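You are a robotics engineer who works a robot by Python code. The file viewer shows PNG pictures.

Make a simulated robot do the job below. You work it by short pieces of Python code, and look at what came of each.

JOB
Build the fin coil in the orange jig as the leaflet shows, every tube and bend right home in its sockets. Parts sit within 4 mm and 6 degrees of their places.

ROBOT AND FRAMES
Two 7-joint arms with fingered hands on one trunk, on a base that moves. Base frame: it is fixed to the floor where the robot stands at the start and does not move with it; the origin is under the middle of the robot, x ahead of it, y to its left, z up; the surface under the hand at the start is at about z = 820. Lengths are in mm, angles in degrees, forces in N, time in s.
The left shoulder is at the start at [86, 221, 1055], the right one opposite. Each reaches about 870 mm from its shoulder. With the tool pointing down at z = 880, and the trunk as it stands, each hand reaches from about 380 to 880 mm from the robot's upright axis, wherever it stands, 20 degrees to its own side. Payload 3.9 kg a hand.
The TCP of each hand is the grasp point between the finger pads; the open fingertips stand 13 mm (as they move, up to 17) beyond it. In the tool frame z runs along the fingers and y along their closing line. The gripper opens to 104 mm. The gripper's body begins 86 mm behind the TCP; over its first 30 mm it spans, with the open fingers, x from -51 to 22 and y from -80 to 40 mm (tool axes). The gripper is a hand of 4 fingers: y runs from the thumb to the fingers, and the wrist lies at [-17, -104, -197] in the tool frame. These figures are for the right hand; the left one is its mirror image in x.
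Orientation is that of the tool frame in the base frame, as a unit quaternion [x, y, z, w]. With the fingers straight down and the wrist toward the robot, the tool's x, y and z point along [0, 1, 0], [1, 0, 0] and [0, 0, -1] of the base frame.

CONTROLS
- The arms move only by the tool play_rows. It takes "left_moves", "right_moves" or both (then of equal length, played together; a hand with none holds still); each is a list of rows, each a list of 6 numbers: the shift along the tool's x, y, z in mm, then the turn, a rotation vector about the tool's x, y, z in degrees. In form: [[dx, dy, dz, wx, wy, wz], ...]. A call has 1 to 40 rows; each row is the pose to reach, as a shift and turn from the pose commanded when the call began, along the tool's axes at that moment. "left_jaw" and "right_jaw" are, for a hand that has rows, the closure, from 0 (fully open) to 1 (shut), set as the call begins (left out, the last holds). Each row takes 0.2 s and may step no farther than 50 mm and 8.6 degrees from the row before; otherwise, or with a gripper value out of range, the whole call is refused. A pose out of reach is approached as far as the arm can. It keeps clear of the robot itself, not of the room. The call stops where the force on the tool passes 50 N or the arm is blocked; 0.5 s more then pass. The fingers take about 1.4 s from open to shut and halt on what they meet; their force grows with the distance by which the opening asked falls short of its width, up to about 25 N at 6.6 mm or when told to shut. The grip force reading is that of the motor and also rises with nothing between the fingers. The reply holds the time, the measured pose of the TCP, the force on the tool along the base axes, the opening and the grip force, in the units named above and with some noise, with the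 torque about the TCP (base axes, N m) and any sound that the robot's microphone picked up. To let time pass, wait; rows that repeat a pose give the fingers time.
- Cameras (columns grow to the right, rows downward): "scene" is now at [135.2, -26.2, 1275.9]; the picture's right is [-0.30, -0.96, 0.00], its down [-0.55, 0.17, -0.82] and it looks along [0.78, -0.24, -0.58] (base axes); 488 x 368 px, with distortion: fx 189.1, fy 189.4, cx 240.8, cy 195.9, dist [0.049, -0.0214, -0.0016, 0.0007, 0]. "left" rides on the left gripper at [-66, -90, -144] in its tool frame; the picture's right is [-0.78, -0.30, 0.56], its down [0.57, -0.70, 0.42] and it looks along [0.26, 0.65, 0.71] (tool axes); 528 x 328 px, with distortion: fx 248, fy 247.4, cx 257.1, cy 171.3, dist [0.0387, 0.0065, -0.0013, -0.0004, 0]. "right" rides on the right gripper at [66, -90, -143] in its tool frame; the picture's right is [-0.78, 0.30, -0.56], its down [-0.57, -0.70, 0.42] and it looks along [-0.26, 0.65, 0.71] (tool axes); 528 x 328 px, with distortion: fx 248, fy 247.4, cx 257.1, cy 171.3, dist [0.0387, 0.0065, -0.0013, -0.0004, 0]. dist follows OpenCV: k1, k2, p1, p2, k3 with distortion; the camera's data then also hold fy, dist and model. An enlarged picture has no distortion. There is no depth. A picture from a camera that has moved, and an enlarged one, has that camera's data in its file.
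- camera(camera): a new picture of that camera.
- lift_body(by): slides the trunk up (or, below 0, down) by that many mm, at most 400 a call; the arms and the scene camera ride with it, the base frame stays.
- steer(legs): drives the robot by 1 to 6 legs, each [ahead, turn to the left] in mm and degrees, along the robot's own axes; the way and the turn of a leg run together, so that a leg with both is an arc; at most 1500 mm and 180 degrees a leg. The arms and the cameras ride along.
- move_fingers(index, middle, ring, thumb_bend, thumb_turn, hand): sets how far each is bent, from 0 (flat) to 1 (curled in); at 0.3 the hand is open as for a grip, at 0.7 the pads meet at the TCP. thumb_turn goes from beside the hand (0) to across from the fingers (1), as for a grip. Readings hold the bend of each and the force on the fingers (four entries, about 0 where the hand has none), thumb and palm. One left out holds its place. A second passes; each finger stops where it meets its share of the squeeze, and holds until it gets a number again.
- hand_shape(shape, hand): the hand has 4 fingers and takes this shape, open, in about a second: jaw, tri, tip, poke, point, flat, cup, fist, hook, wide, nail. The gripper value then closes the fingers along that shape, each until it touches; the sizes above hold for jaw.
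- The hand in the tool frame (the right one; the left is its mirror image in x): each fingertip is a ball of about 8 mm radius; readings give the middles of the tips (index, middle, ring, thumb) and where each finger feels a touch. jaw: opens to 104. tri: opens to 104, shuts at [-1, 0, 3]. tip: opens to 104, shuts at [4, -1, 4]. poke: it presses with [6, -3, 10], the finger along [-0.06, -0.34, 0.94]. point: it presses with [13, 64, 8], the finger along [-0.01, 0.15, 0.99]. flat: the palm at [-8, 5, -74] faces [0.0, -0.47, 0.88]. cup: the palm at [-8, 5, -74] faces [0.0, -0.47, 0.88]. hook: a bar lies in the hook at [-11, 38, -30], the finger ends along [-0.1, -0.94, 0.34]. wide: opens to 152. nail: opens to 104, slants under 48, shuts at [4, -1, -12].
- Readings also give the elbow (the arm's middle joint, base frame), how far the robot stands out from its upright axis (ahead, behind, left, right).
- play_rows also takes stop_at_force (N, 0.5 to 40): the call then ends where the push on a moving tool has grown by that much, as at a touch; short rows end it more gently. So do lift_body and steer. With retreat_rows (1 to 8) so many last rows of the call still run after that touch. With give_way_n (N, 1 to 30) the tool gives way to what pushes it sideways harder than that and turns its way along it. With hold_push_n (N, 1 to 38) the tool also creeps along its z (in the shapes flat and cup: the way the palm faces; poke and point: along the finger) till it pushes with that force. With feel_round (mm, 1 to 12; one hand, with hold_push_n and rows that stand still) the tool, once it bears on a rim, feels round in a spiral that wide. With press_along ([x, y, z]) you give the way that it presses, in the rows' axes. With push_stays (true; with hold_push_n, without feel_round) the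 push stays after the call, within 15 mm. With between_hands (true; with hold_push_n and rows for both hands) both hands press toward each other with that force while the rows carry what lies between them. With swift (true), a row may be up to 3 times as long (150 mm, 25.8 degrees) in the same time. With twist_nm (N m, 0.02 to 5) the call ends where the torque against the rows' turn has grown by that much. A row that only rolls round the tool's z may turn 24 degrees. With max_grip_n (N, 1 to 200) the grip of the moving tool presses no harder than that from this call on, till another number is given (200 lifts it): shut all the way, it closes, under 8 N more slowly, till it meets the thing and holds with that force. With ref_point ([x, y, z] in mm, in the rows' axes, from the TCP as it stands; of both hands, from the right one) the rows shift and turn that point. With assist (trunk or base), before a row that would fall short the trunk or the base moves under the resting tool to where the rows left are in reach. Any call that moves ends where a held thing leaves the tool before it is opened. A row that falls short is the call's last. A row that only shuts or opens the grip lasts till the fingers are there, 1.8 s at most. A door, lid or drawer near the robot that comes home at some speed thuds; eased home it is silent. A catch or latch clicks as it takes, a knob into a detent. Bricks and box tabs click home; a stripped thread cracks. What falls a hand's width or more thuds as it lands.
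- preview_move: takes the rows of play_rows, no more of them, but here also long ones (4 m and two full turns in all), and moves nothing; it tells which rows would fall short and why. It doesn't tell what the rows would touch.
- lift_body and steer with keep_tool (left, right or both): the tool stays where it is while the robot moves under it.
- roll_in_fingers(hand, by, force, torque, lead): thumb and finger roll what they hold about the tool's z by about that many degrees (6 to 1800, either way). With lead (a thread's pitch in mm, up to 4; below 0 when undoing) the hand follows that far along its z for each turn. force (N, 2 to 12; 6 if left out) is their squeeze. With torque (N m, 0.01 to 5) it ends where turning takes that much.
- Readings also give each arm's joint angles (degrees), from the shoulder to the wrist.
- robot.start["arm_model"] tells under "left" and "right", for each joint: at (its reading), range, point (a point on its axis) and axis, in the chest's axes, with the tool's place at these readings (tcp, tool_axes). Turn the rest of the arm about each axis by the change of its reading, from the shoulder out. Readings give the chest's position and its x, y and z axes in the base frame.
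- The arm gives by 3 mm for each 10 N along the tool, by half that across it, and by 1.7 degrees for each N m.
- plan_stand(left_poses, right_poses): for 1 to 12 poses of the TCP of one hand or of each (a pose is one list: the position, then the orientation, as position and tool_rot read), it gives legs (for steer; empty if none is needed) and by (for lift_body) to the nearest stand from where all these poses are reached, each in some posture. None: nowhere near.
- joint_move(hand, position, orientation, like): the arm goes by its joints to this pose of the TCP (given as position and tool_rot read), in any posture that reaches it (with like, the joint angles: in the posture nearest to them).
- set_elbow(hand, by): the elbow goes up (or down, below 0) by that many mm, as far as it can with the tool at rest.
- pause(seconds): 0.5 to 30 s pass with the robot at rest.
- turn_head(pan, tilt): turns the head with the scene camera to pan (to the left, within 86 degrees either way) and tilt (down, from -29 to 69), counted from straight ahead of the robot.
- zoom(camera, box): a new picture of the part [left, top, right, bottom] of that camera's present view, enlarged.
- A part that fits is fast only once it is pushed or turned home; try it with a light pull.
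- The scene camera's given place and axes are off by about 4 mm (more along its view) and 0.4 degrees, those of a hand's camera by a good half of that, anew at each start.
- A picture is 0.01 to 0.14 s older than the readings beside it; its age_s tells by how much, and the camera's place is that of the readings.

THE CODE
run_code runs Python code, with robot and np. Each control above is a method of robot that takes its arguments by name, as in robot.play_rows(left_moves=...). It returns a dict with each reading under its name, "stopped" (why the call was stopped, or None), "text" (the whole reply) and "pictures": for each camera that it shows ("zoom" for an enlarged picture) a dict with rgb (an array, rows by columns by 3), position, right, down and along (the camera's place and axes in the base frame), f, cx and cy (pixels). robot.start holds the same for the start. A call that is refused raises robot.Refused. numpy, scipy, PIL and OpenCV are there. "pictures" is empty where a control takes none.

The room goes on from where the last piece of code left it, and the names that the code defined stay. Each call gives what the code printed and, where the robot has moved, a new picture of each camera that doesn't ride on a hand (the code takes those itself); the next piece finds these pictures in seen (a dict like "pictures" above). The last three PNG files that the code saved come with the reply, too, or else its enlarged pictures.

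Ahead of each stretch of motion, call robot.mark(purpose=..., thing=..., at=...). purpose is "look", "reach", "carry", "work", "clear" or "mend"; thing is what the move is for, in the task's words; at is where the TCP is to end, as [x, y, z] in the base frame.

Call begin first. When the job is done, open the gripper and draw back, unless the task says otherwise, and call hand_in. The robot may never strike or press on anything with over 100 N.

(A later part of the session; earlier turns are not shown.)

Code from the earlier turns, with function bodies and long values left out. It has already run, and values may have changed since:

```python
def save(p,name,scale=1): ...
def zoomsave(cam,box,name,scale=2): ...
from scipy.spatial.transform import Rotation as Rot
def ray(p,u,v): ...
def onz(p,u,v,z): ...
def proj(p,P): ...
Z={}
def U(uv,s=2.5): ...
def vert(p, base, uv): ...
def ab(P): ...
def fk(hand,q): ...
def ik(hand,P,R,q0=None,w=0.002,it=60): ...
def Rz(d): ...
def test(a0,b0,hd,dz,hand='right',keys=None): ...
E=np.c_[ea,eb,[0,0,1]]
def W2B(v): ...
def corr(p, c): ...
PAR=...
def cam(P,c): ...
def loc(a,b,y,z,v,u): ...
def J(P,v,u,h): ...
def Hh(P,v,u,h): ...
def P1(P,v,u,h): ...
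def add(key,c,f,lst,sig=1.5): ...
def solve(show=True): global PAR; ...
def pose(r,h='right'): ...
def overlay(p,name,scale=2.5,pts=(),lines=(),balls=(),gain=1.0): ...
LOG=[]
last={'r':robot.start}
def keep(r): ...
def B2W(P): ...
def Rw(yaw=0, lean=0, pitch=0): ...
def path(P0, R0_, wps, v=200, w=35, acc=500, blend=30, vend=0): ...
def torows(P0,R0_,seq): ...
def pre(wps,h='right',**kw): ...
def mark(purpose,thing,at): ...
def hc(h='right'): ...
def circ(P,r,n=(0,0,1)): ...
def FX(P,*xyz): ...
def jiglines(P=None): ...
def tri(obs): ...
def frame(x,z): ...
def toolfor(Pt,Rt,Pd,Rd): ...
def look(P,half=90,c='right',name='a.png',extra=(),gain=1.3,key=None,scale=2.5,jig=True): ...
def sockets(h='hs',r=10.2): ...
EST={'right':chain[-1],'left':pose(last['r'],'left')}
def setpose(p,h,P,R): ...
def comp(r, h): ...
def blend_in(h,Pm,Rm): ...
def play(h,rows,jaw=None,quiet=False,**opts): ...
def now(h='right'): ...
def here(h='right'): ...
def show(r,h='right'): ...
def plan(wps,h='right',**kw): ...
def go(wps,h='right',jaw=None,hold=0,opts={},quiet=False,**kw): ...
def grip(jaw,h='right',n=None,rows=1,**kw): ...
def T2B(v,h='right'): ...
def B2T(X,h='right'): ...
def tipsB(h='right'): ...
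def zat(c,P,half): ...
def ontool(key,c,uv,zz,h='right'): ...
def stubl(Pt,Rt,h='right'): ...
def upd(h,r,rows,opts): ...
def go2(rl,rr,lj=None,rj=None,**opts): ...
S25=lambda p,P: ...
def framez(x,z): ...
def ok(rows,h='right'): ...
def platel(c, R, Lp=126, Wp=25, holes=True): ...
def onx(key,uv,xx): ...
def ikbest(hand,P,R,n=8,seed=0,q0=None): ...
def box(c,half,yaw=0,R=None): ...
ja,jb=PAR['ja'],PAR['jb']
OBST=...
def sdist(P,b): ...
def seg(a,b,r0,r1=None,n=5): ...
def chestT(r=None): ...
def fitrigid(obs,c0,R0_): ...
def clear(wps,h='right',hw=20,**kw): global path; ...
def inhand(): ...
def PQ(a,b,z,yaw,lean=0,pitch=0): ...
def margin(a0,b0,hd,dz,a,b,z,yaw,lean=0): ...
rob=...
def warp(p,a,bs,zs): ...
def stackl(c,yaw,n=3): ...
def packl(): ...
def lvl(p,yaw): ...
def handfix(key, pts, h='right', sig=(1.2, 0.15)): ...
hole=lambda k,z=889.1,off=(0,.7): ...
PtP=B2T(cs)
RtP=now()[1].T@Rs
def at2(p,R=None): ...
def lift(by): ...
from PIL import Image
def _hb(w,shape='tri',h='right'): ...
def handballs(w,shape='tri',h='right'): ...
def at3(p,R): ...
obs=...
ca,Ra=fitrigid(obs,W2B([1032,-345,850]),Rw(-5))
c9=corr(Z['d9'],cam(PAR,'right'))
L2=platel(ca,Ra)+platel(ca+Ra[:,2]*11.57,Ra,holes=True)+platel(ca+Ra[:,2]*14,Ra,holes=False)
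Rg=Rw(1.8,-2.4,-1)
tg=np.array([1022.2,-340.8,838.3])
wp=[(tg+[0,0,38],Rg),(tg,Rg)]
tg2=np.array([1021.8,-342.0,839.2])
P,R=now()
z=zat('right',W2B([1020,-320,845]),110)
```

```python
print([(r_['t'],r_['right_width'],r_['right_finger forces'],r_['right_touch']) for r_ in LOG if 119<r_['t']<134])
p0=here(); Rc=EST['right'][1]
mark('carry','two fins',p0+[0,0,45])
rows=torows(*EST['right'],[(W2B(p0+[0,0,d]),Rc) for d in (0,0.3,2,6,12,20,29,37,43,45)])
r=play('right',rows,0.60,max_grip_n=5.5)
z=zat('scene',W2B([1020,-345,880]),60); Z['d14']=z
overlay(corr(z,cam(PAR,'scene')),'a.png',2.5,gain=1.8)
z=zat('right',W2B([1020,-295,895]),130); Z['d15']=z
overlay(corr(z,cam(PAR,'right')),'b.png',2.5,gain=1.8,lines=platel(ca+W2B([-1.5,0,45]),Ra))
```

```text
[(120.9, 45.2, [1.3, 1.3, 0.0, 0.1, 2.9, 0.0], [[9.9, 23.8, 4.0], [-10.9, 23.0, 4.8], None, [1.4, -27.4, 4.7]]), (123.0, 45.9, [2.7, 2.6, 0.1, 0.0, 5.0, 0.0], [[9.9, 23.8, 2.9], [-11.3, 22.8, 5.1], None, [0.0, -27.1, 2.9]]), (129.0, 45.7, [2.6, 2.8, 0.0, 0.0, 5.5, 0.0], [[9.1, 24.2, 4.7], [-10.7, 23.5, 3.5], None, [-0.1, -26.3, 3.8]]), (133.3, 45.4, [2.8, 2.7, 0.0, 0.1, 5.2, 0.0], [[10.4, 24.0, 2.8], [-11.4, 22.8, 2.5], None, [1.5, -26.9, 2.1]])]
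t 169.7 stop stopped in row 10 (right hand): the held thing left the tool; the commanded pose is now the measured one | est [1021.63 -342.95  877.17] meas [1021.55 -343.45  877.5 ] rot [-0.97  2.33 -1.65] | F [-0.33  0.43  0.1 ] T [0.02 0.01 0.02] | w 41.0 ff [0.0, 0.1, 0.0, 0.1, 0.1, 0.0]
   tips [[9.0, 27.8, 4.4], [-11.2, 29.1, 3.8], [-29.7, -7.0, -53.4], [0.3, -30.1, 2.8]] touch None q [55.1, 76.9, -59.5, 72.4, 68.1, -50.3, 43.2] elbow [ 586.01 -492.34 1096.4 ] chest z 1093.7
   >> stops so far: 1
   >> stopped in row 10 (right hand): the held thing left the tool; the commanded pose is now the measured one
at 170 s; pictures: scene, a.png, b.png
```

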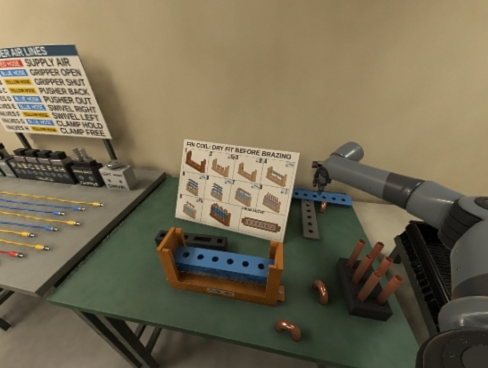

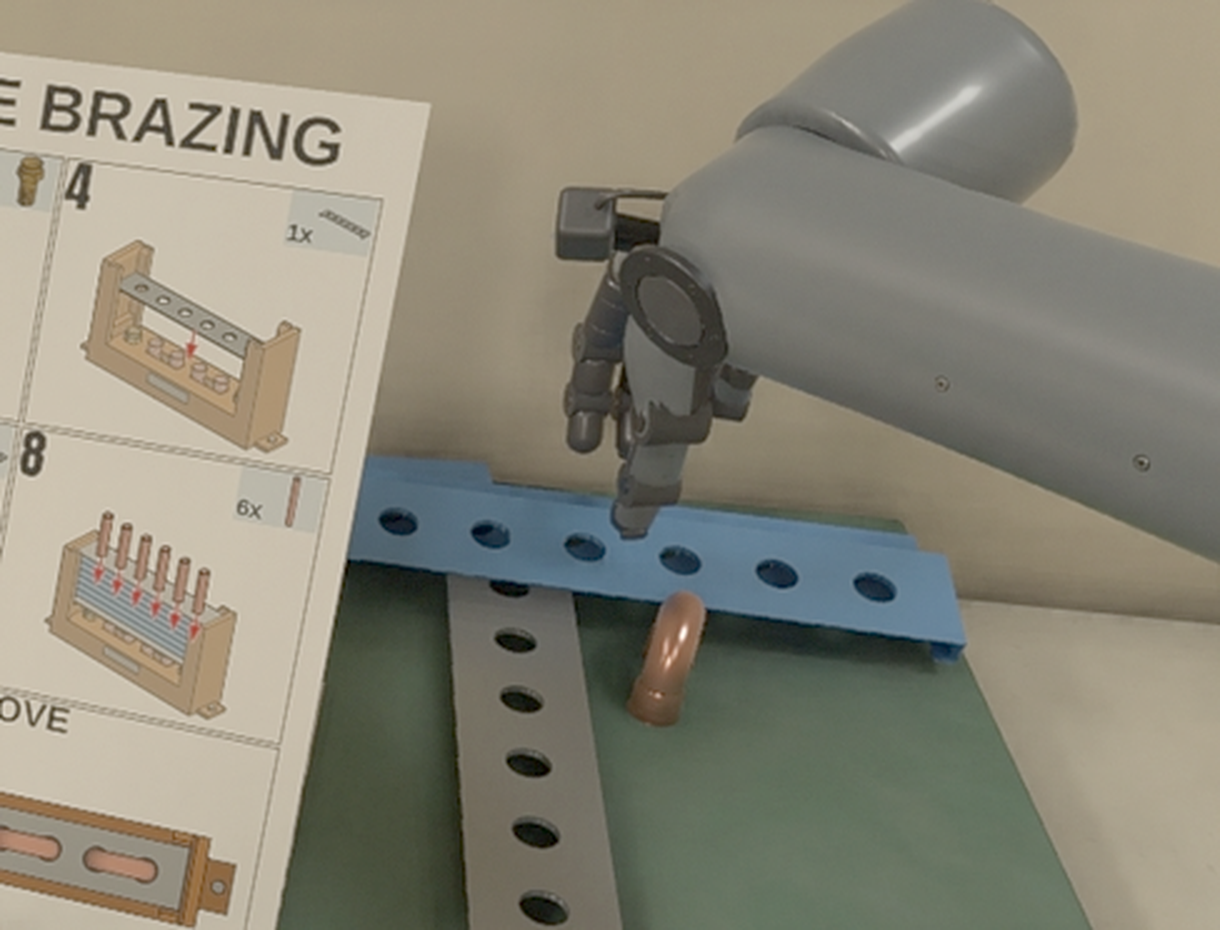

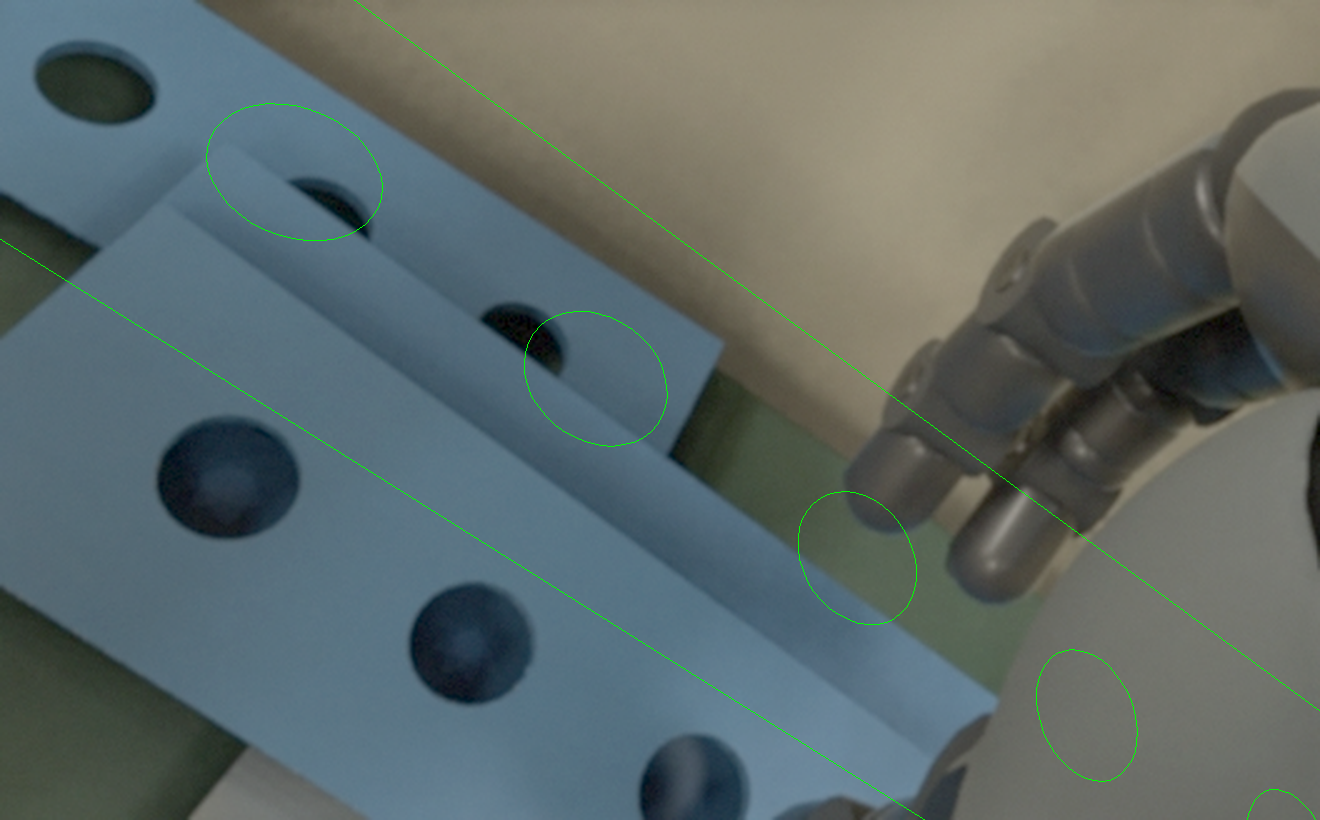

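```python
z=zat('right',W2B([1020,-290,845]),150); Z['d16']=z
overlay(corr(z,cam(PAR,'right')),'b.png',2.5,gain=1.8)
z=zat('scene',W2B([1010,-400,840]),30); Z['d17']=z
overlay(corr(z,cam(PAR,'scene')),'a.png',2.5,gain=2.0)
```

```text
at 170 s; pictures: b.png, a.png
```

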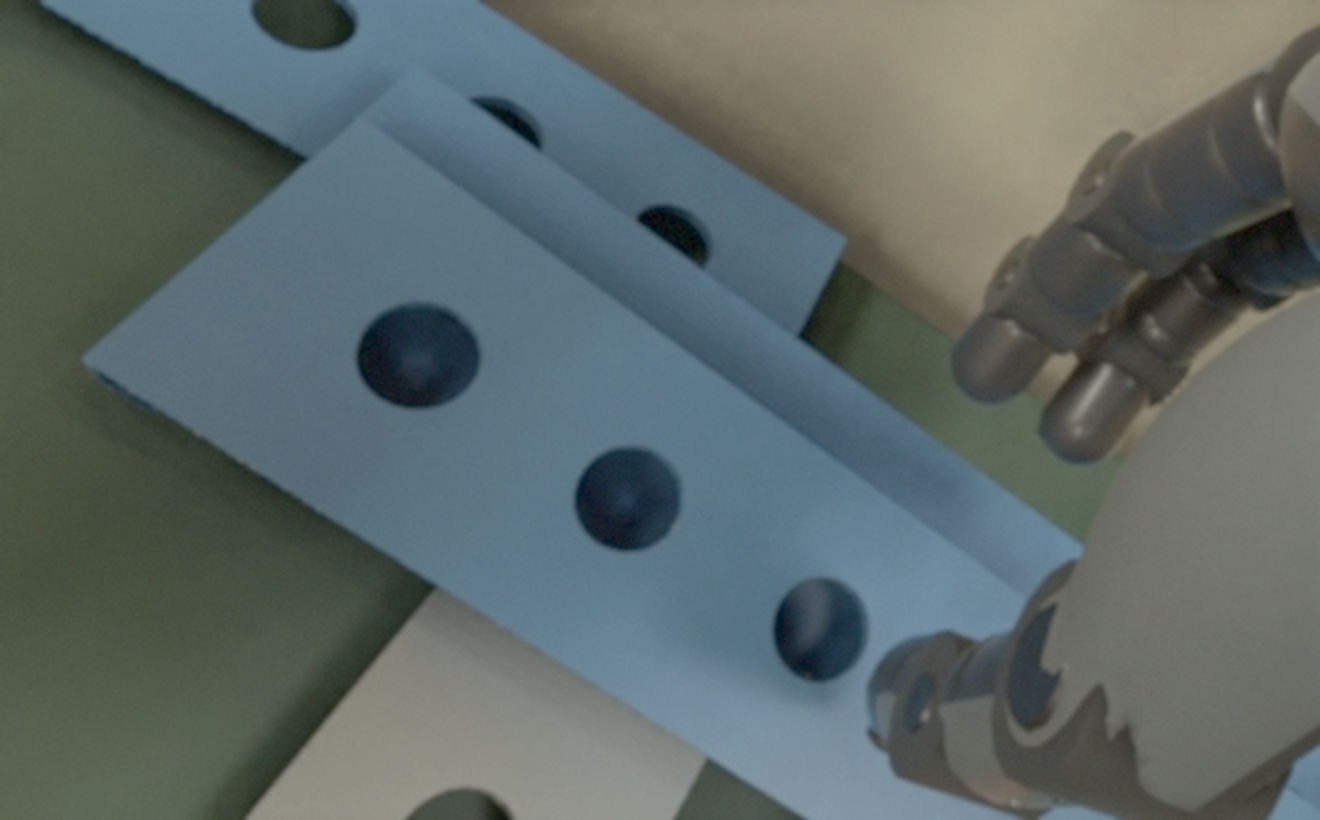

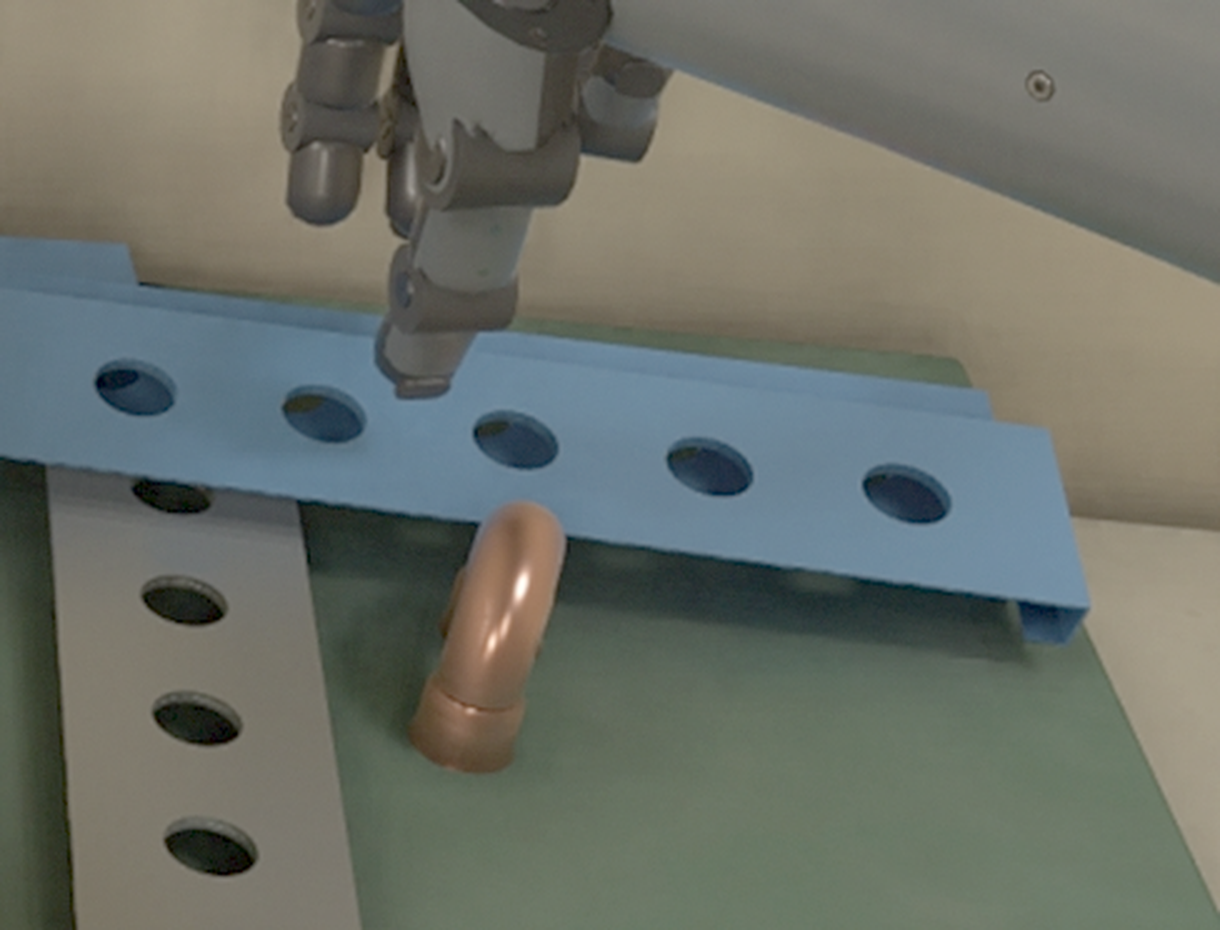

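```python
obs=[('d16','right',(419,354),(95,0,0)),('d16','right',(628,498),(57,0,0)),('d16','right',(821,629),(19,0,0)),('d16','right',(82,358),(126,-25,0)),('d16','right',(367,117),(126,25,0)),
('d17','scene',(906,493),(-95,0,0)),('d17','scene',(710,466),(-57,0,0)),('d17','scene',(515,439),(-19,0,0)),('d17','scene',(324,413),(19,0,0)),('d17','scene',(136,387),(57,0,0)),('d17','scene',(1048,431),(-126,25,0)),('d17','scene',(1089,607),(-126,-25,0))]
ca,Ra=fitrigid(obs,W2B([1012,-345,850]),Rw(0))
print(B2W(ca),Rot.from_matrix(Rw(0).T@Ra).as_rotvec(degrees=True))
for x in (-126,126):
    for y in (-25,25): print(x,y,B2W(ca+Ra@np.array([x,y,0])).round(1))
c16=corr(Z['d16'],cam(PAR,'right')); c17=corr(Z['d17'],cam(PAR,'scene'))
print('Fb far left',B2W(onz(c16,*U((417,66)),843.9)).round(1),'far mid',B2W(onz(c16,*U((1081,550)),838.3)).round(1),'far right',B2W(onz(c17,*U((986,392)),832.3)).round(1))
print('Fc far right',B2W(onz(c16,*U((847,239)),832.3)).round(1),'near edge',B2W(onz(c16,*U((40,3)),832.3)).round(1),B2W(onz(c16,*U((305,154)),832.3)).round(1),'hole',B2W(onz(c16,*U((303,16)),832.3)).round(1))
print('bend near socket',B2W(onz(c17,*U((464,738)),820.7)).round(1))
```

```text
rms px 2.4796254051900917
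[1003.37 -351.96  847.69] [-10.29   1.18   2.02]
-126 -25 [ 974.6 -476.9  840.3]
-126 25 [1023.8 -478.8  849.2]
126 -25 [ 983.  -225.1  846.2]
126 25 [1032.1 -227.   855.1]
Fb far left [1054.  -222.6  843.9] far mid [1051.7 -379.7  838.3] far right [1062.2 -481.4  832.3]
Fc far right [1089.2 -304.2  832.3] near edge [1030.7 -174.6  832.3] [1033.8 -218.1  832.3] hole [1057.1 -199.3  832.3]
bend near socket [ 936.1 -356.5  820.7]
at 170 s; pictures: none, as the robot has not moved
```

```python
def bendballs(c,yaw,z0=820.7,hc=18.0):
    # c = middle between the legs (work a,b); yaw = direction of the leg line
    d=np.array([np.cos(np.radians(yaw)),np.sin(np.radians(yaw)),0]); c=np.array([c[0],c[1],z0])
    B=[(W2B(c+d*19*np.cos(t)+[0,0,hc+19*np.sin(t)]),8) for t in np.linspace(0,np.pi,7)]
    L=[circ(W2B(c+s*19*d+[0,0,h]),10,[0,0,1]) for s in (-1,1) for h in (0,11)]
    return B,L
ims=[]
for k,c_,yw in (('d11',(961.5,-361.5),-13),('d17',(957,-361),-13)):
    B,L=bendballs(c_,yw)
    overlay(corr(Z[k],cam(PAR,'scene')),'t.png',2.5,gain=1.8,balls=B[::3],lines=L)
    im=Image.open('t.png'); x0,y0=((560,420) if k=='d11' else (320,450)); ims.append(im.crop((x0,y0,x0+340,y0+360)).resize((680,720),Image.LANCZOS))
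W=Image.new('RGB',(1360,720)); W.paste(ims[0],(0,0)); W.paste(ims[1],(680,0)); W.save('a.png')
z=zat('right',W2B([965,-345,840]),60); overlay(corr(z,cam(PAR,'right')),'b.png',2.5,gain=2.0,balls=B[::3],lines=L)
```

```text
at 170 s; pictures: t.png, a.png, b.png
```

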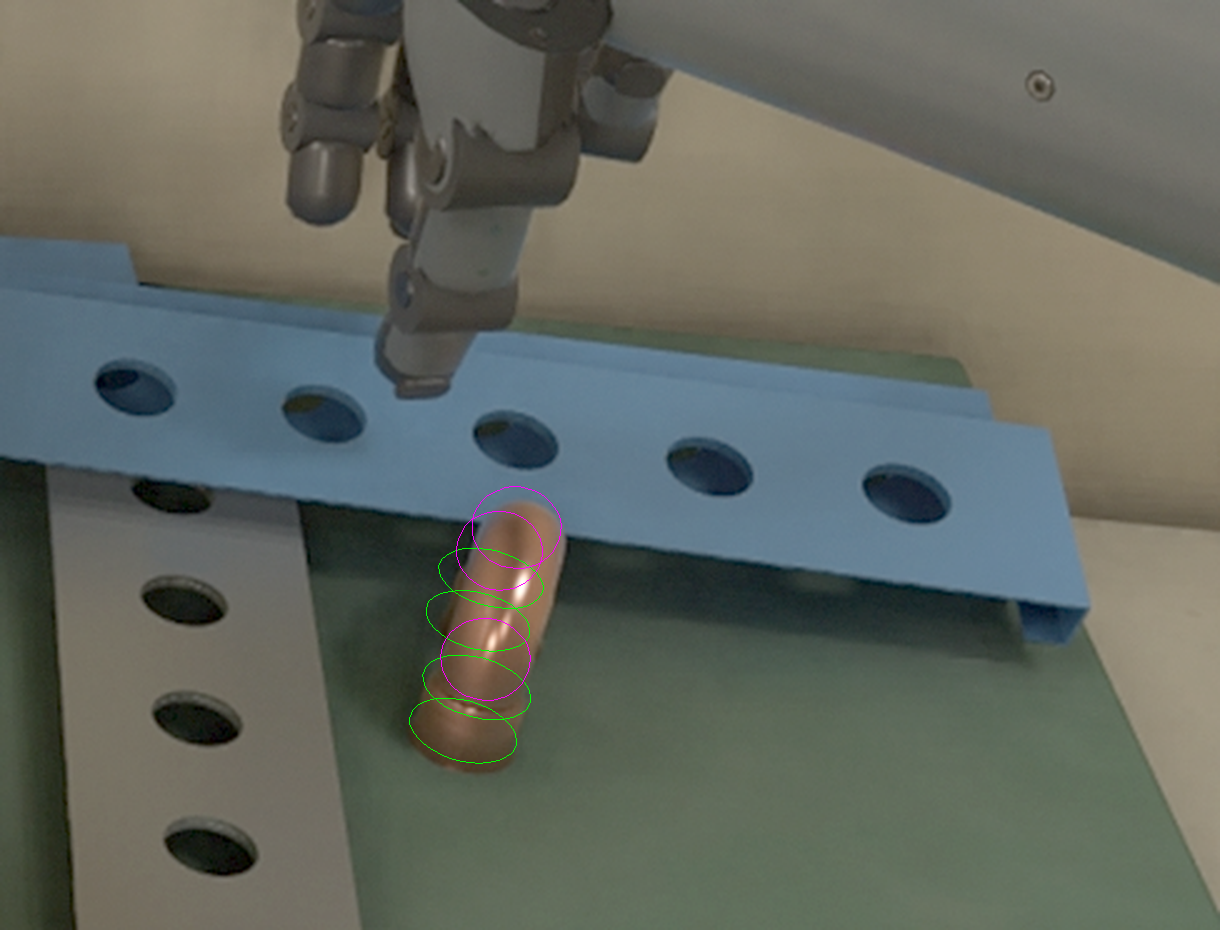

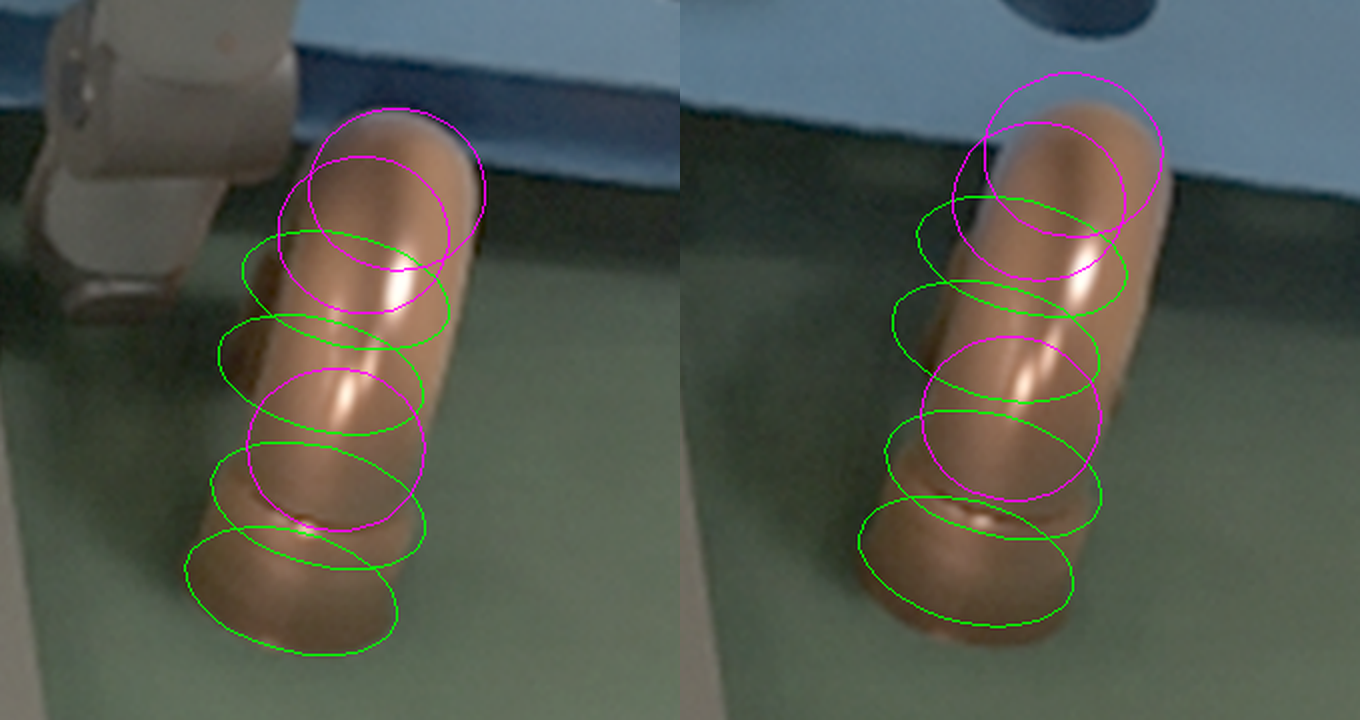

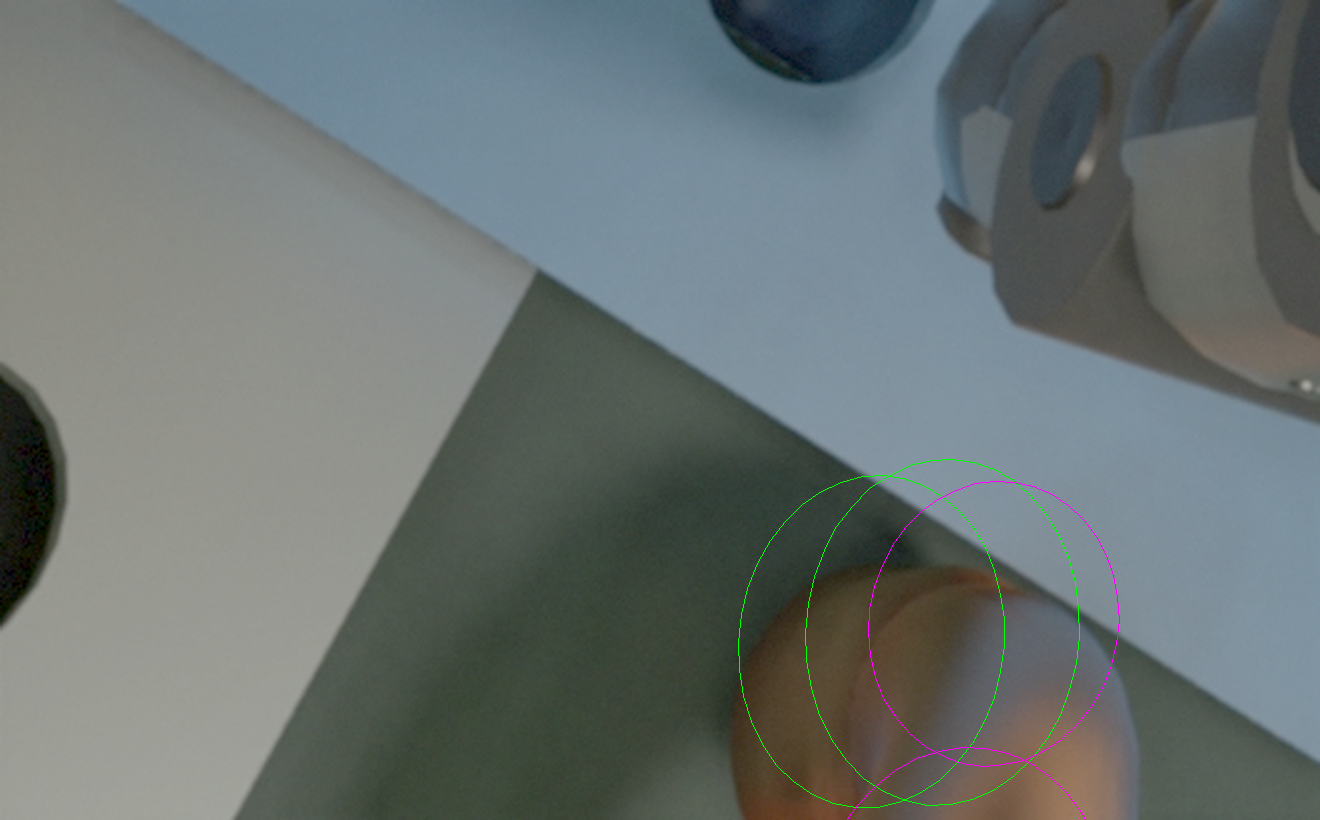

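```python
OBST['bend3']=(np.array([953,-362.5,843.]),np.array([28,8.5,23.]),Rz(-18.5))
OBST.pop('pair',None)
def Rx_(d): return Rot.from_euler('x',d,degrees=True).as_matrix()
def gripfin(c,R,x=-1.0,z=2.5,y=-1.3):
    Rg=R@Rx_(-0.8); return B2W(c-Rg@np.array([x,y,z])),Rg
caT=ca-np.array([0,0,0.8])
tg,Rg=gripfin(caT,Ra,x=-13); up=B2W(-Rg[:,2])
print(tg,[B2W(W2B(tg)+Rg@np.array(t)).round(1) for t in ([10.3,39.4,4.5],[-10.9,38.8,3.7],[0.4,-39.6,2.6])])
wp=[(tg+up*32,Rg),(tg,Rg)]
if clear(wp,hw=39,shape='tri',lim=8,v=60,blend=3):
    mark('mend','upper fin',tg)
    r=go([wp[0]],jaw=0.40,v=60,w=20)
    r=go([wp[1]],v=60,opts=dict(stop_at_force=2.5))
    P,R=now(); print([B2W(P+R@np.array(last['r']['right_fingertips'][i])).round(1) for i in (0,1,3)])
    z=zat('scene',W2B([1000,-350,840]),30); Z['d18']=z
    overlay(corr(z,cam(PAR,'scene')),'a.png',2.5,gain=1.8,lines=platel(ca,Ra))
    z=zat('right',W2B([1000,-300,845]),130); Z['d19']=z
    overlay(corr(z,cam(PAR,'right')),'b.png',2.5,gain=1.8,lines=platel(ca,Ra))
```

```text
[1004.59 -339.06  849.9 ] [array([1044.4, -330.2,  853.3]), array([1043. , -351.3,  853.5]), array([ 966.3, -337.1,  839.8])]
6 rows; near: {('bend3', 'thumb'): (4.2, 4), ('plate2', 'thumb'): (3.8, 5)} | end q [ 45.  82. -61.  86.  44. -42.  70.]
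t 170.9 stop None | est [ 997.94 -339.42  880.39] meas [ 997.3 -340.   879.6] rot [-11.15   1.05   2.12] | F [-0.23 -0.27 -0.6 ] T [ 0.01  0.   -0.01] | w 61.7 ff [0.0, 0.0, 0.0, 0.1, 0.0, 0.1]
   tips [[9.9, 39.1, 4.6], [-10.9, 38.7, 3.9], [-29.7, -7.0, -53.4], [0.3, -39.8, 2.4]] touch None q [46.0, 85.2, -59.1, 89.5, 45.8, -45.3, 69.5] elbow [ 557.77 -526.69 1100.2 ] chest z 1093.7
   >> stops so far: 1
t 172.6 stop None | est [1004.44 -338.19  849.87] meas [1003.79 -338.69  849.9 ] rot [-11.07   1.28   1.95] | F [0.74 0.31 0.7 ] T [-0.01 -0.02  0.01] | w 61.7 ff [0.1, 0.1, 0.0, 0.0, 0.0, 0.0]
   tips [[9.9, 39.1, 4.6], [-10.9, 38.7, 3.9], [-29.7, -7.0, -53.4], [0.3, -39.8, 2.4]] touch None q [44.4, 81.8, -59.7, 85.8, 43.5, -42.5, 70.1] elbow [ 562.25 -521.59 1082.4 ] chest z 1093.8
   >> stops so far: 1
[array([1044. , -329.6,  853.1]), array([1042.8, -350.4,  853.2]), array([ 965.9, -336.4,  839.9])]
at 173 s; pictures: scene, a.png, b.png
```

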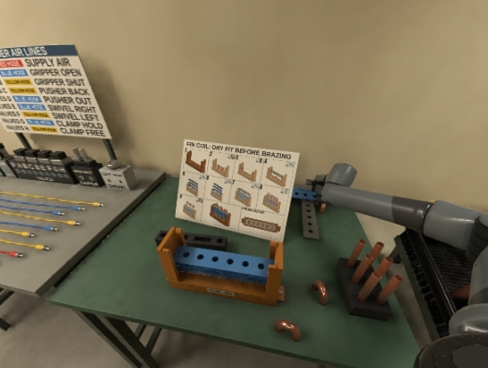

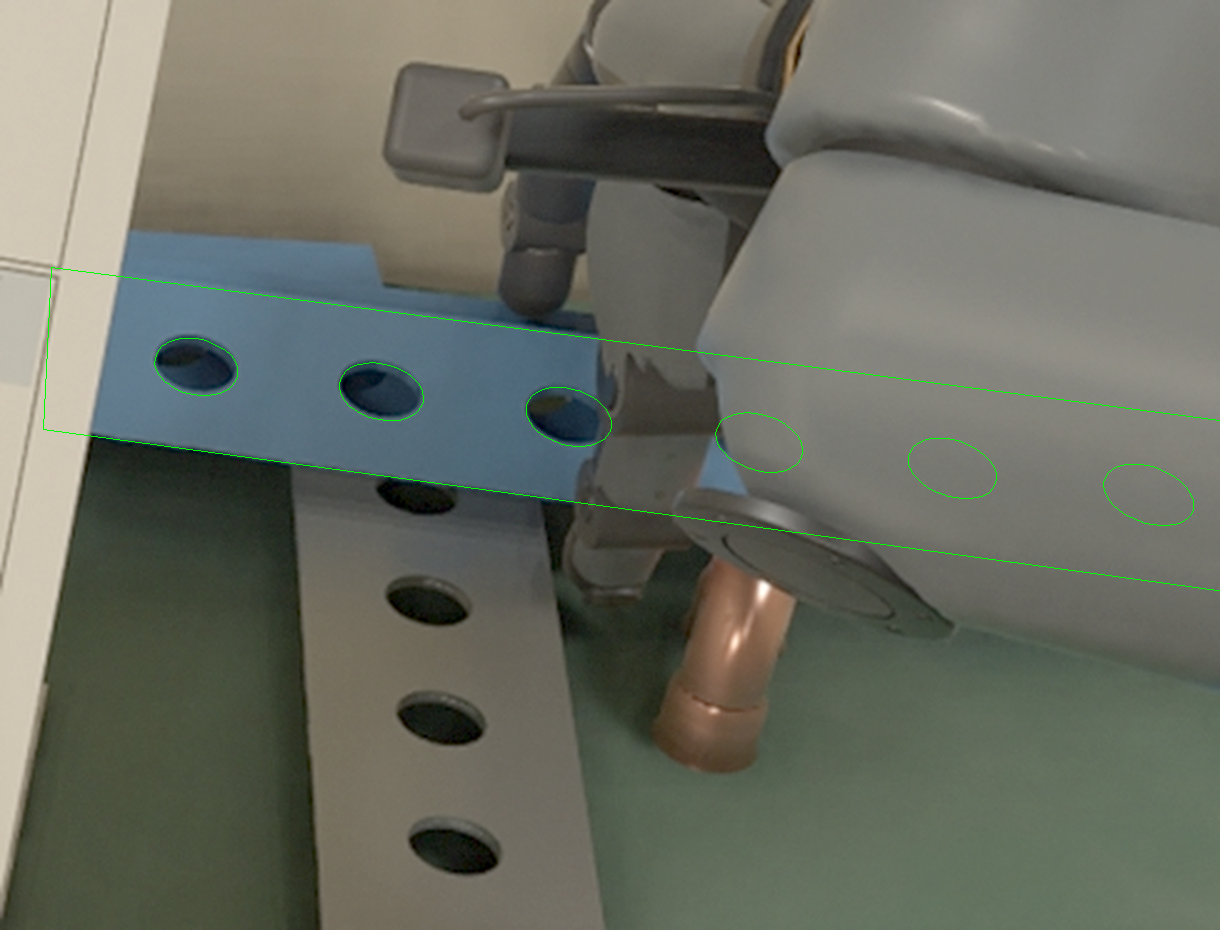

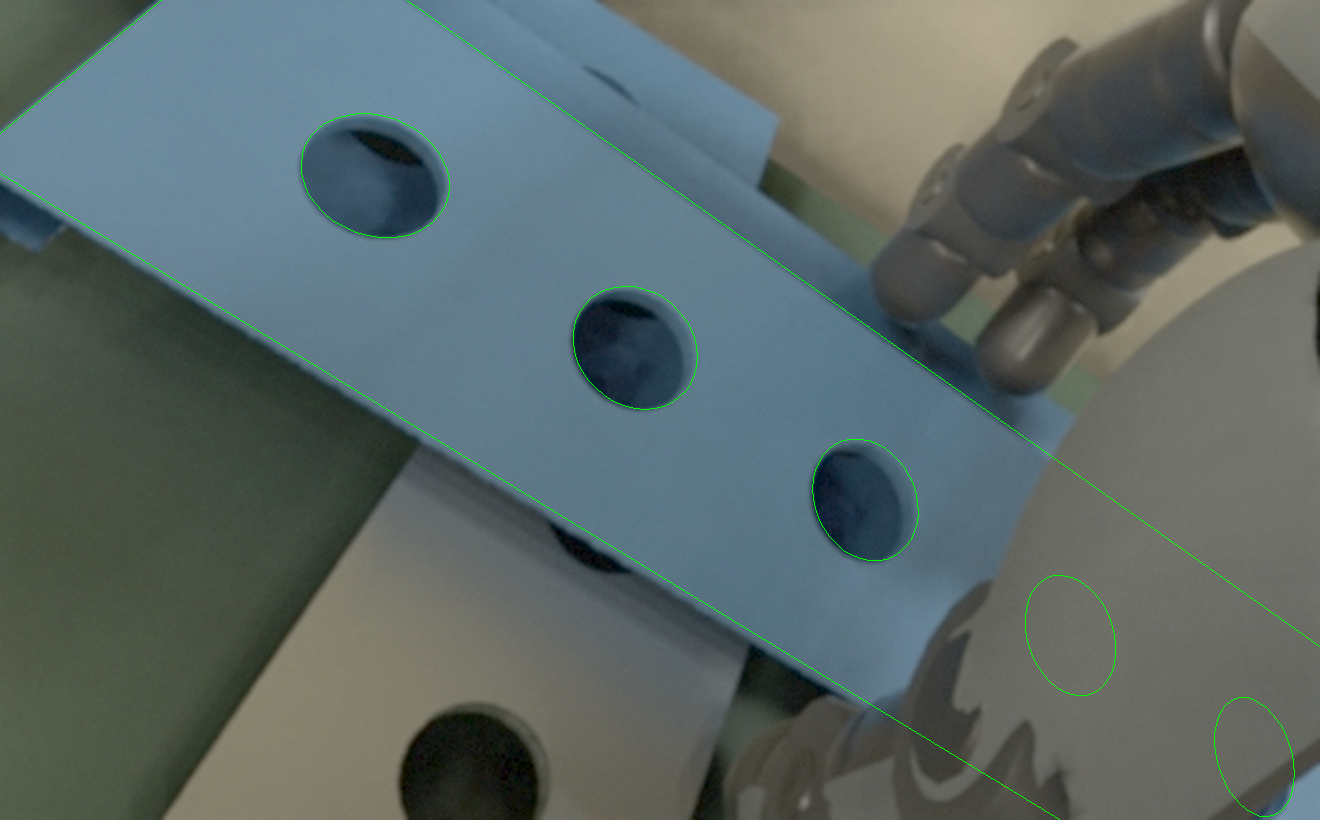

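```python
tg,Rg=gripfin(caT,Ra,x=-10.5,y=-2.0,z=2.3)
mark('mend','upper fin',tg)
r=go([(tg,Rg)],jaw=0.62,hold=6,v=15,opts=dict(max_grip_n=5.0))
z=zat('right',W2B([1000,-300,845]),130); Z['d20']=z
overlay(corr(z,cam(PAR,'right')),'b.png',2.5,gain=1.8,lines=platel(ca,Ra))
```

```text
t 174.3 stop None | est [1005.4  -342.08  850.02] meas [1005.59 -342.86  851.  ] rot [-11.05   1.26   1.94] | F [-0.16 -0.35  0.2 ] T [-0.02  0.02  0.  ] | w 45.6 ff [2.6, 2.0, 0.0, 0.1, 4.9, 0.1]
   tips [[8.9, 29.0, 4.1], [-10.7, 29.2, 4.2], [-29.8, -5.2, -62.4], [0.2, -34.2, 3.1]] touch [[8.9, 23.2, 3.5], [-11.1, 22.8, 3.9], None, [-0.5, -26.2, 2.7]] q [44.3, 82.1, -59.6, 85.5, 43.9, -42.1, 69.7] elbow [ 557.26 -524.14 1083.9 ] chest z 1093.7
   >> stops so far: 1
at 174 s; pictures: scene, b.png
```

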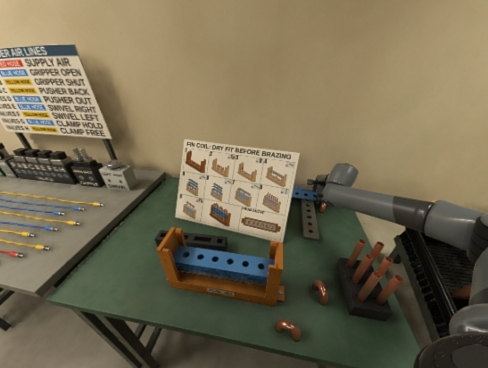

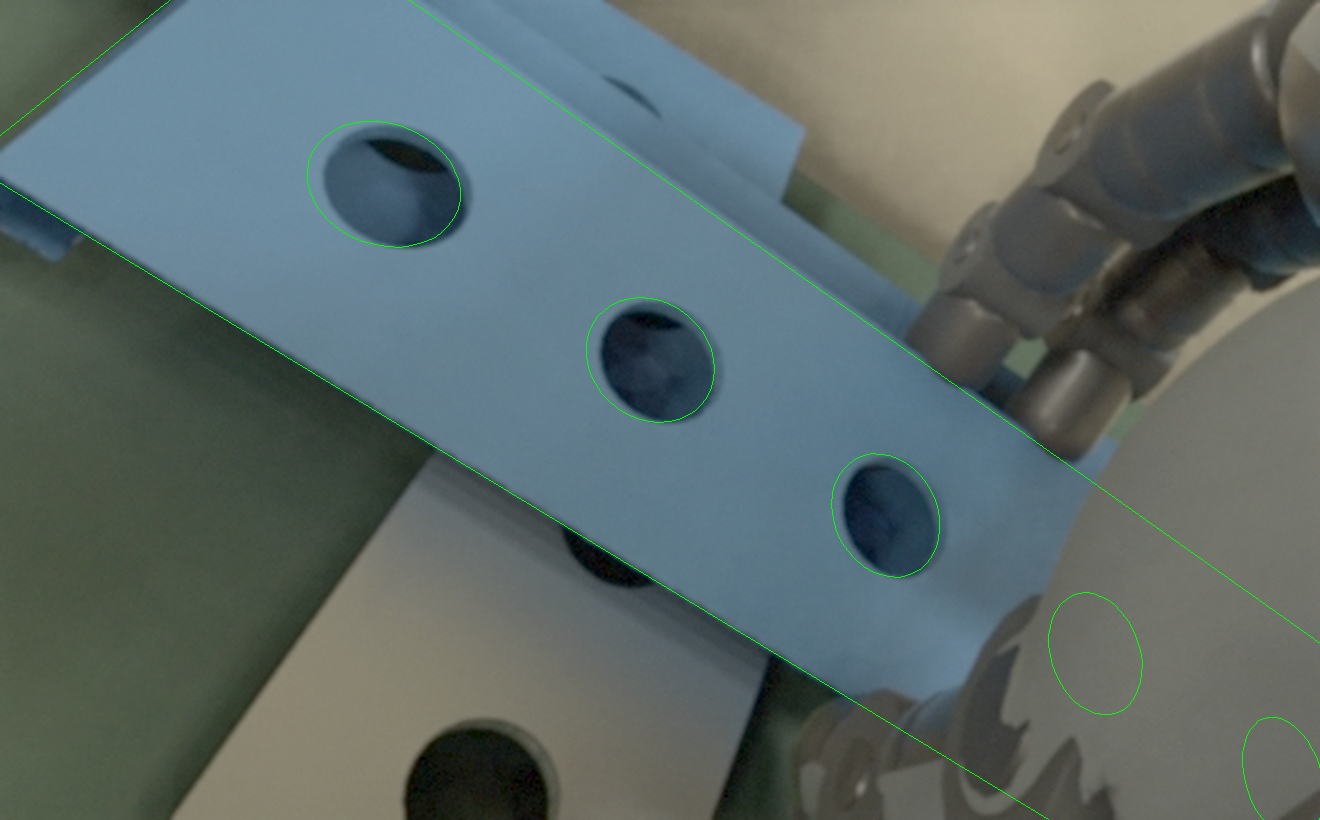

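```python
print(PtP,Rot.from_matrix(RtP).as_rotvec(degrees=True))
obs=[('d20','right',(396,187),(95,0,0)),('d20','right',(662,363),(57,0,0)),('d20','right',(894,519),(19,0,0)),('d20','right',(0,152),(126,-24,0))]
P,R=now()
PtP=R.T@(ca-P)+np.array([-1.2,0.3,0]); RtP=R.T@Ra; print(PtP,Rot.from_matrix(RtP).as_rotvec(degrees=True))
def finballs(): 
    B=[PtP+RtP@np.array([x,y,z]) for x in np.linspace(-124,124,15) for y in (-23,23) for z in (1,)]+[PtP+RtP@np.array([x,y,9.5]) for x in (-124,124) for y in (-23,23)]
    return np.array(B),np.full(len(B),2.0)
def finat(p,yaw=0,roll=0):
    Rd_=Rw(yaw,0,roll); R_=Rd_@RtP.T; return (B2W(W2B(p)-R_@PtP),R_)
c0=B2W(P+R@PtP); print(c0)
wpc=[finat(c0+[2,0,25],-2,-9),finat((990,-378,925),0,0),finat((740,-378,1005),0),finat((620,-200,1010),0),finat((ja,jb,1010),0),finat((ja,jb,997),0)]
clear(wpc,hw=32,held=finballs(),lim=15,v=170,acc=200,w=30,blend=[15,50,80,80,10])
```

```text
[ -1.09  -1.35 -22.63] [1.71 0.89 0.47]
[-11.19  -1.78   1.72] [ 0.76 -0.1   0.08]
[1003.62 -353.17  847.72]
26 rows; near: {('table', 'held'): (13.1, 0), ('plate2', 'thumb'): (9.7, 0), ('plate2', 'held'): (13.0, 0), ('bend3', 'thumb'): (4.1, 0), ('bend3', 'held'): (-1.2, 0), ('lowfin', 'held'): (14.5, 0), ('wallL', 'held'): (7.8, 25), ('wallR', 'held'): (7.8, 25), ('rail11', 'held'): (8.0, 25), ('rail1-1', 'held'): (8.0, 25), ('rail-11', 'held'): (8.0, 25), ('rail-1-1', 'held'): (8.0, 25)} | end q [-54. 147.  82. 136.  87. -86. 124.]
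right 26 right hand would fall short: row 14, 15, 16, 17, 18, 19, 20, 21, 22, 23, 24, 25, 26 (row 14: joint 4 at its end (1 is at the shoulder); short by 7.0 mm and 0.0 degrees; another posture of the arm reaches the last pose; with assist the robot looks for a place from which the rows are in reach)
at 174 s; pictures: scene
```

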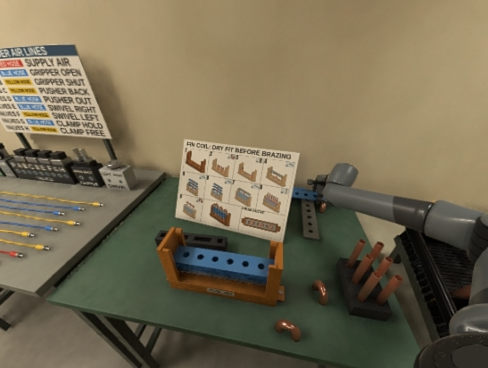

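```python
print([ (j['range']) for j in robot.start['arm_model']['right']['joints']] if 'joints' in robot.start['arm_model']['right'] else robot.start['arm_model']['right'])
cp,cR=chestT(); print(B2W(cp),rob())
print([(r_['t'],r_['right_joint angles'],B2W(r_['right_position']).round(0).tolist(),r_['chest position'][2]) for r_ in LOG if 119<r_['t']<140])
```

```text
{'at': [82.55, 79.08, -50.27, 119.81, 80.46, -87.26, 60.44], 'range': [[-66.0, 170.0], [-23.0, 147.0], [-147.0, 147.0], [2.0, 144.0], [-164.0, 164.0], [-115.0, 115.0], [-172.0, 172.0]], 'point': [[69.8, -153.6, 0.1], [90.2, -217.8, 17.2], [130.7, -292.5, 34.7], [247.8, -451.6, 88.0], [317.2, -371.6, 127.6], [458.0, -200.8, 219.9], [491.1, -200.9, 176.0]], 'axis': [[-0.0001, -0.9553, 0.2955], [-0.1296, -0.293, -0.9473], [0.4671, -0.8607, 0.2024], [-0.4594, -0.0407, 0.8873], [0.4233, 0.8682, 0.259], [0.6939, -0.4945, 0.5235], [0.6021, -0.0003, -0.7984]], 'slides': [False, False, False, False, False, False, False], 'tcp': [562.5, -184.1, 23.4], 'tool_axes': [[0.0013, 1.0, 0.0006], [1.0, -0.0013, 0.0004], [0.0004, 0.0006, -1.0]]}
[ 159.86 -178.2  1093.7 ] (array([ 111. , -214.7,    0. ]), 11.8)
[(120.9, [70.7, 63.2, -62.6, 46.8, 125.9, -83.4, -79.6], [885.0, -419.0, 834.0], 1049.7), (123.0, [72.1, 64.1, -61.9, 47.5, 125.5, -85.0, -78.1], [884.0, -418.0, 854.0], 1049.6), (129.0, [111.0, 47.2, -75.9, 130.8, 83.0, -98.6, 117.9], [569.0, -40.0, 994.0], 1050.0), (133.3, [104.4, 43.5, -87.1, 134.7, 68.8, -94.2, 126.1], [569.0, -42.0, 901.0], 1049.7), (134.8, [104.4, 43.5, -87.1, 134.7, 68.8, -94.3, 126.1], [569.0, -42.0, 900.0], 1049.6), (138.0, [62.2, 108.4, -26.3, 140.0, 97.2, -78.0, 68.2], [658.0, -300.0, 1065.0], 1049.5), (139.6, [62.3, 107.9, -26.3, 139.9, 97.0, -78.4, 68.5], [673.0, -175.0, 1065.0], 1049.5)]
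at 174 s; pictures: none, as the robot has not moved
```

```python
def simstand(a0,b0,hd,dz,poses,q0,h='right',verbose=False):
    # poses: list of (work pos, R base); chest at (a0,b0,1047+dz)
    cR_=E@Rz(hd); cp_=W2B([a0,b0,1047+dz]); q=np.array(q0,float); out=[]
    for i,(p,R_) in enumerate(poses):
        q,e,pts,mg=ik(h,cR_.T@(W2B(p)-cp_),cR_.T@R_,q,it=45 if i==0 else 22)
        out.append((e,mg,q.copy(),B2W(cp_+cR_@pts[3]),B2W(cp_+cR_@pts[5])))
        if verbose: print(np.round(p),round(e,1),round(mg),q.round(),out[-1][3].round())
    return out
def tp(a,b,z,yaw=0,lean=0,pitch=0): return (np.array([a,b,z],float),Rw(yaw,lean,pitch))
route=[tp(1028,-345,838,0,0,-1),tp(1028,-345,880),tp(930,-370,950,15),tp(820,-350,1000,35),tp(730,-270,1010,35),tp(640,-150,1010,20),tp(567,-32,1010),tp(567,-32,935)]
q0=last['r']['right_joint angles']
for a0,b0 in ((160,-178),(140,-188),(120,-198)):
  for hd in (8,12,16,20):
    for dz in (-40,0,47):
        o=simstand(a0,b0,hd,dz,route,q0)
        print((a0,b0,hd,dz),'err',round(max(x[0] for x in o),1),'q4 min/max',round(min(x[2][3] for x in o)),round(max(x[2][3] for x in o)),'mg',round(min(x[1] for x in o)))
```

```text
(160, -178, 8, -40) err 2.5 q4 min/max 21 132 mg 12
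(160, -178, 8, 0) err 0.9 q4 min/max 21 135 mg 9
(160, -178, 8, 47) err 2.2 q4 min/max 21 139 mg 5
(160, -178, 12, -40) err 0.0 q4 min/max 41 135 mg 9
(160, -178, 12, 0) err 0.0 q4 min/max 42 138 mg 6
(160, -178, 12, 47) err 0.0 q4 min/max 41 141 mg 3
(160, -178, 16, -40) err 0.0 q4 min/max 51 137 mg 7
(160, -178, 16, 0) err 0.0 q4 min/max 52 141 mg 3
(160, -178, 16, 47) err 0.0 q4 min/max 51 144 mg 0
(160, -178, 20, -40) err 0.0 q4 min/max 59 140 mg 4
(160, -178, 20, 0) err 0.0 q4 min/max 60 144 mg 0
(160, -178, 20, 47) err 28.9 q4 min/max 58 144 mg 0
(140, -188, 8, -40) err 1426.6 q4 min/max 2 11 mg 0
(140, -188, 8, 0) err 1635.0 q4 min/max 2 10 mg 0
(140, -188, 8, 47) err 1590.1 q4 min/max 2 9 mg 0
(140, -188, 12, -40) err 1406.5 q4 min/max 2 21 mg 0
(140, -188, 12, 0) err 1452.8 q4 min/max 2 20 mg 0
(140, -188, 12, 47) err 1610.7 q4 min/max 2 14 mg 0
(140, -188, 16, -40) err 0.0 q4 min/max 33 133 mg 11
(140, -188, 16, 0) err 0.0 q4 min/max 35 137 mg 7
(140, -188, 16, 47) err 0.0 q4 min/max 33 140 mg 4
(140, -188, 20, -40) err 0.0 q4 min/max 46 136 mg 8
(140, -188, 20, 0) err 0.0 q4 min/max 47 140 mg 4
(140, -188, 20, 47) err 0.0 q4 min/max 46 143 mg 1
(120, -198, 8, -40) err 1421.7 q4 min/max 2 10 mg 0
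(120, -198, 8, 0) err 1653.0 q4 min/max 2 8 mg 0
(120, -198, 8, 47) err 1508.9 q4 min/max 2 8 mg 0
(120, -198, 12, -40) err 1412.1 q4 min/max 2 9 mg 0
(120, -198, 12, 0) err 1631.7 q4 min/max 2 7 mg 0
(120, -198, 12, 47) err 1627.7 q4 min/max 2 5 mg 0
(120, -198, 16, -40) err 1397.5 q4 min/max 2 10 mg 0
(120, -198, 16, 0) err 1449.6 q4 min/max 2 9 mg 0
(120, -198, 16, 47) err 1657.3 q4 min/max 2 16 mg 0
(120, -198, 20, -40) err 2.9 q4 min/max 21 132 mg 12
(120, -198, 20, 0) err 1.1 q4 min/max 21 135 mg 9
(120, -198, 20, 47) err 2.3 q4 min/max 21 139 mg 5
at 174 s; pictures: none, as the robot has not moved
```

```python
o=simstand(160,-178,11.5,47,route+[tp(567,-42,925)],q0,verbose=True)
wp1=[finat(c0+[2,0,25],-2,-9),finat((975,-372,935),8,0),finat((830,-365,1012),33)]
clear(wp1,hw=32,held=finballs(),lim=25,v=170,acc=200,w=30,blend=[15,60])
```

```text
[1028. -345.  838.] 0.0 37 [ 71.  39. -64.  39.  62. -50.  32.] [ 574. -420. 1056.]
[1028. -345.  880.] 0.0 38 [ 74.  40. -63.  40.  64. -55.  30.] [ 576. -421. 1075.]
[ 930. -370.  950.] 0.0 53 [ 64.  69. -53.  84.  71. -62.  28.] [ 516. -559. 1099.]
[ 820. -350. 1000.] 0.0 36 [ 57.  87. -44. 108.  90. -62.  15.] [ 453. -614. 1136.]
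[ 730. -270. 1010.] 0.0 15 [ 58.  90. -43. 129.  83. -64.  36.] [ 442. -620. 1149.]
[ 640. -150. 1010.] 0.0 4 [ 73.  69. -54. 140.  66. -88.  78.] [ 525. -545. 1132.]
[ 567.  -32. 1010.] 0.0 10 [  98.   40.  -70.  130.   73. -105.  118.] [ 573. -383. 1190.]
[567. -32. 935.] 0.0 12 [ 99.  39. -84. 132.  66. -96. 125.] [ 574. -379. 1186.]
[567. -42. 925.] 0.0 11 [101.  41. -88. 133.  65. -93. 127.] [ 570. -386. 1197.]
13 rows; near: {('table', 'thumb'): (15.9, 0), ('table', 'held'): (12.7, 0), ('plate2', 'thumb'): (9.4, 0), ('plate2', 'index'): (19.9, 0), ('plate2', 'held'): (12.6, 0), ('bend3', 'thumb'): (4.1, 0), ('bend3', 'held'): (-1.2, 0), ('lowfin', 'held'): (14.2, 0), ('leaflet', 'held'): (21.1, 8)} | end q [ 53. 123. -53. 117. 110. -46.  10.]
at 174 s; pictures: scene
```

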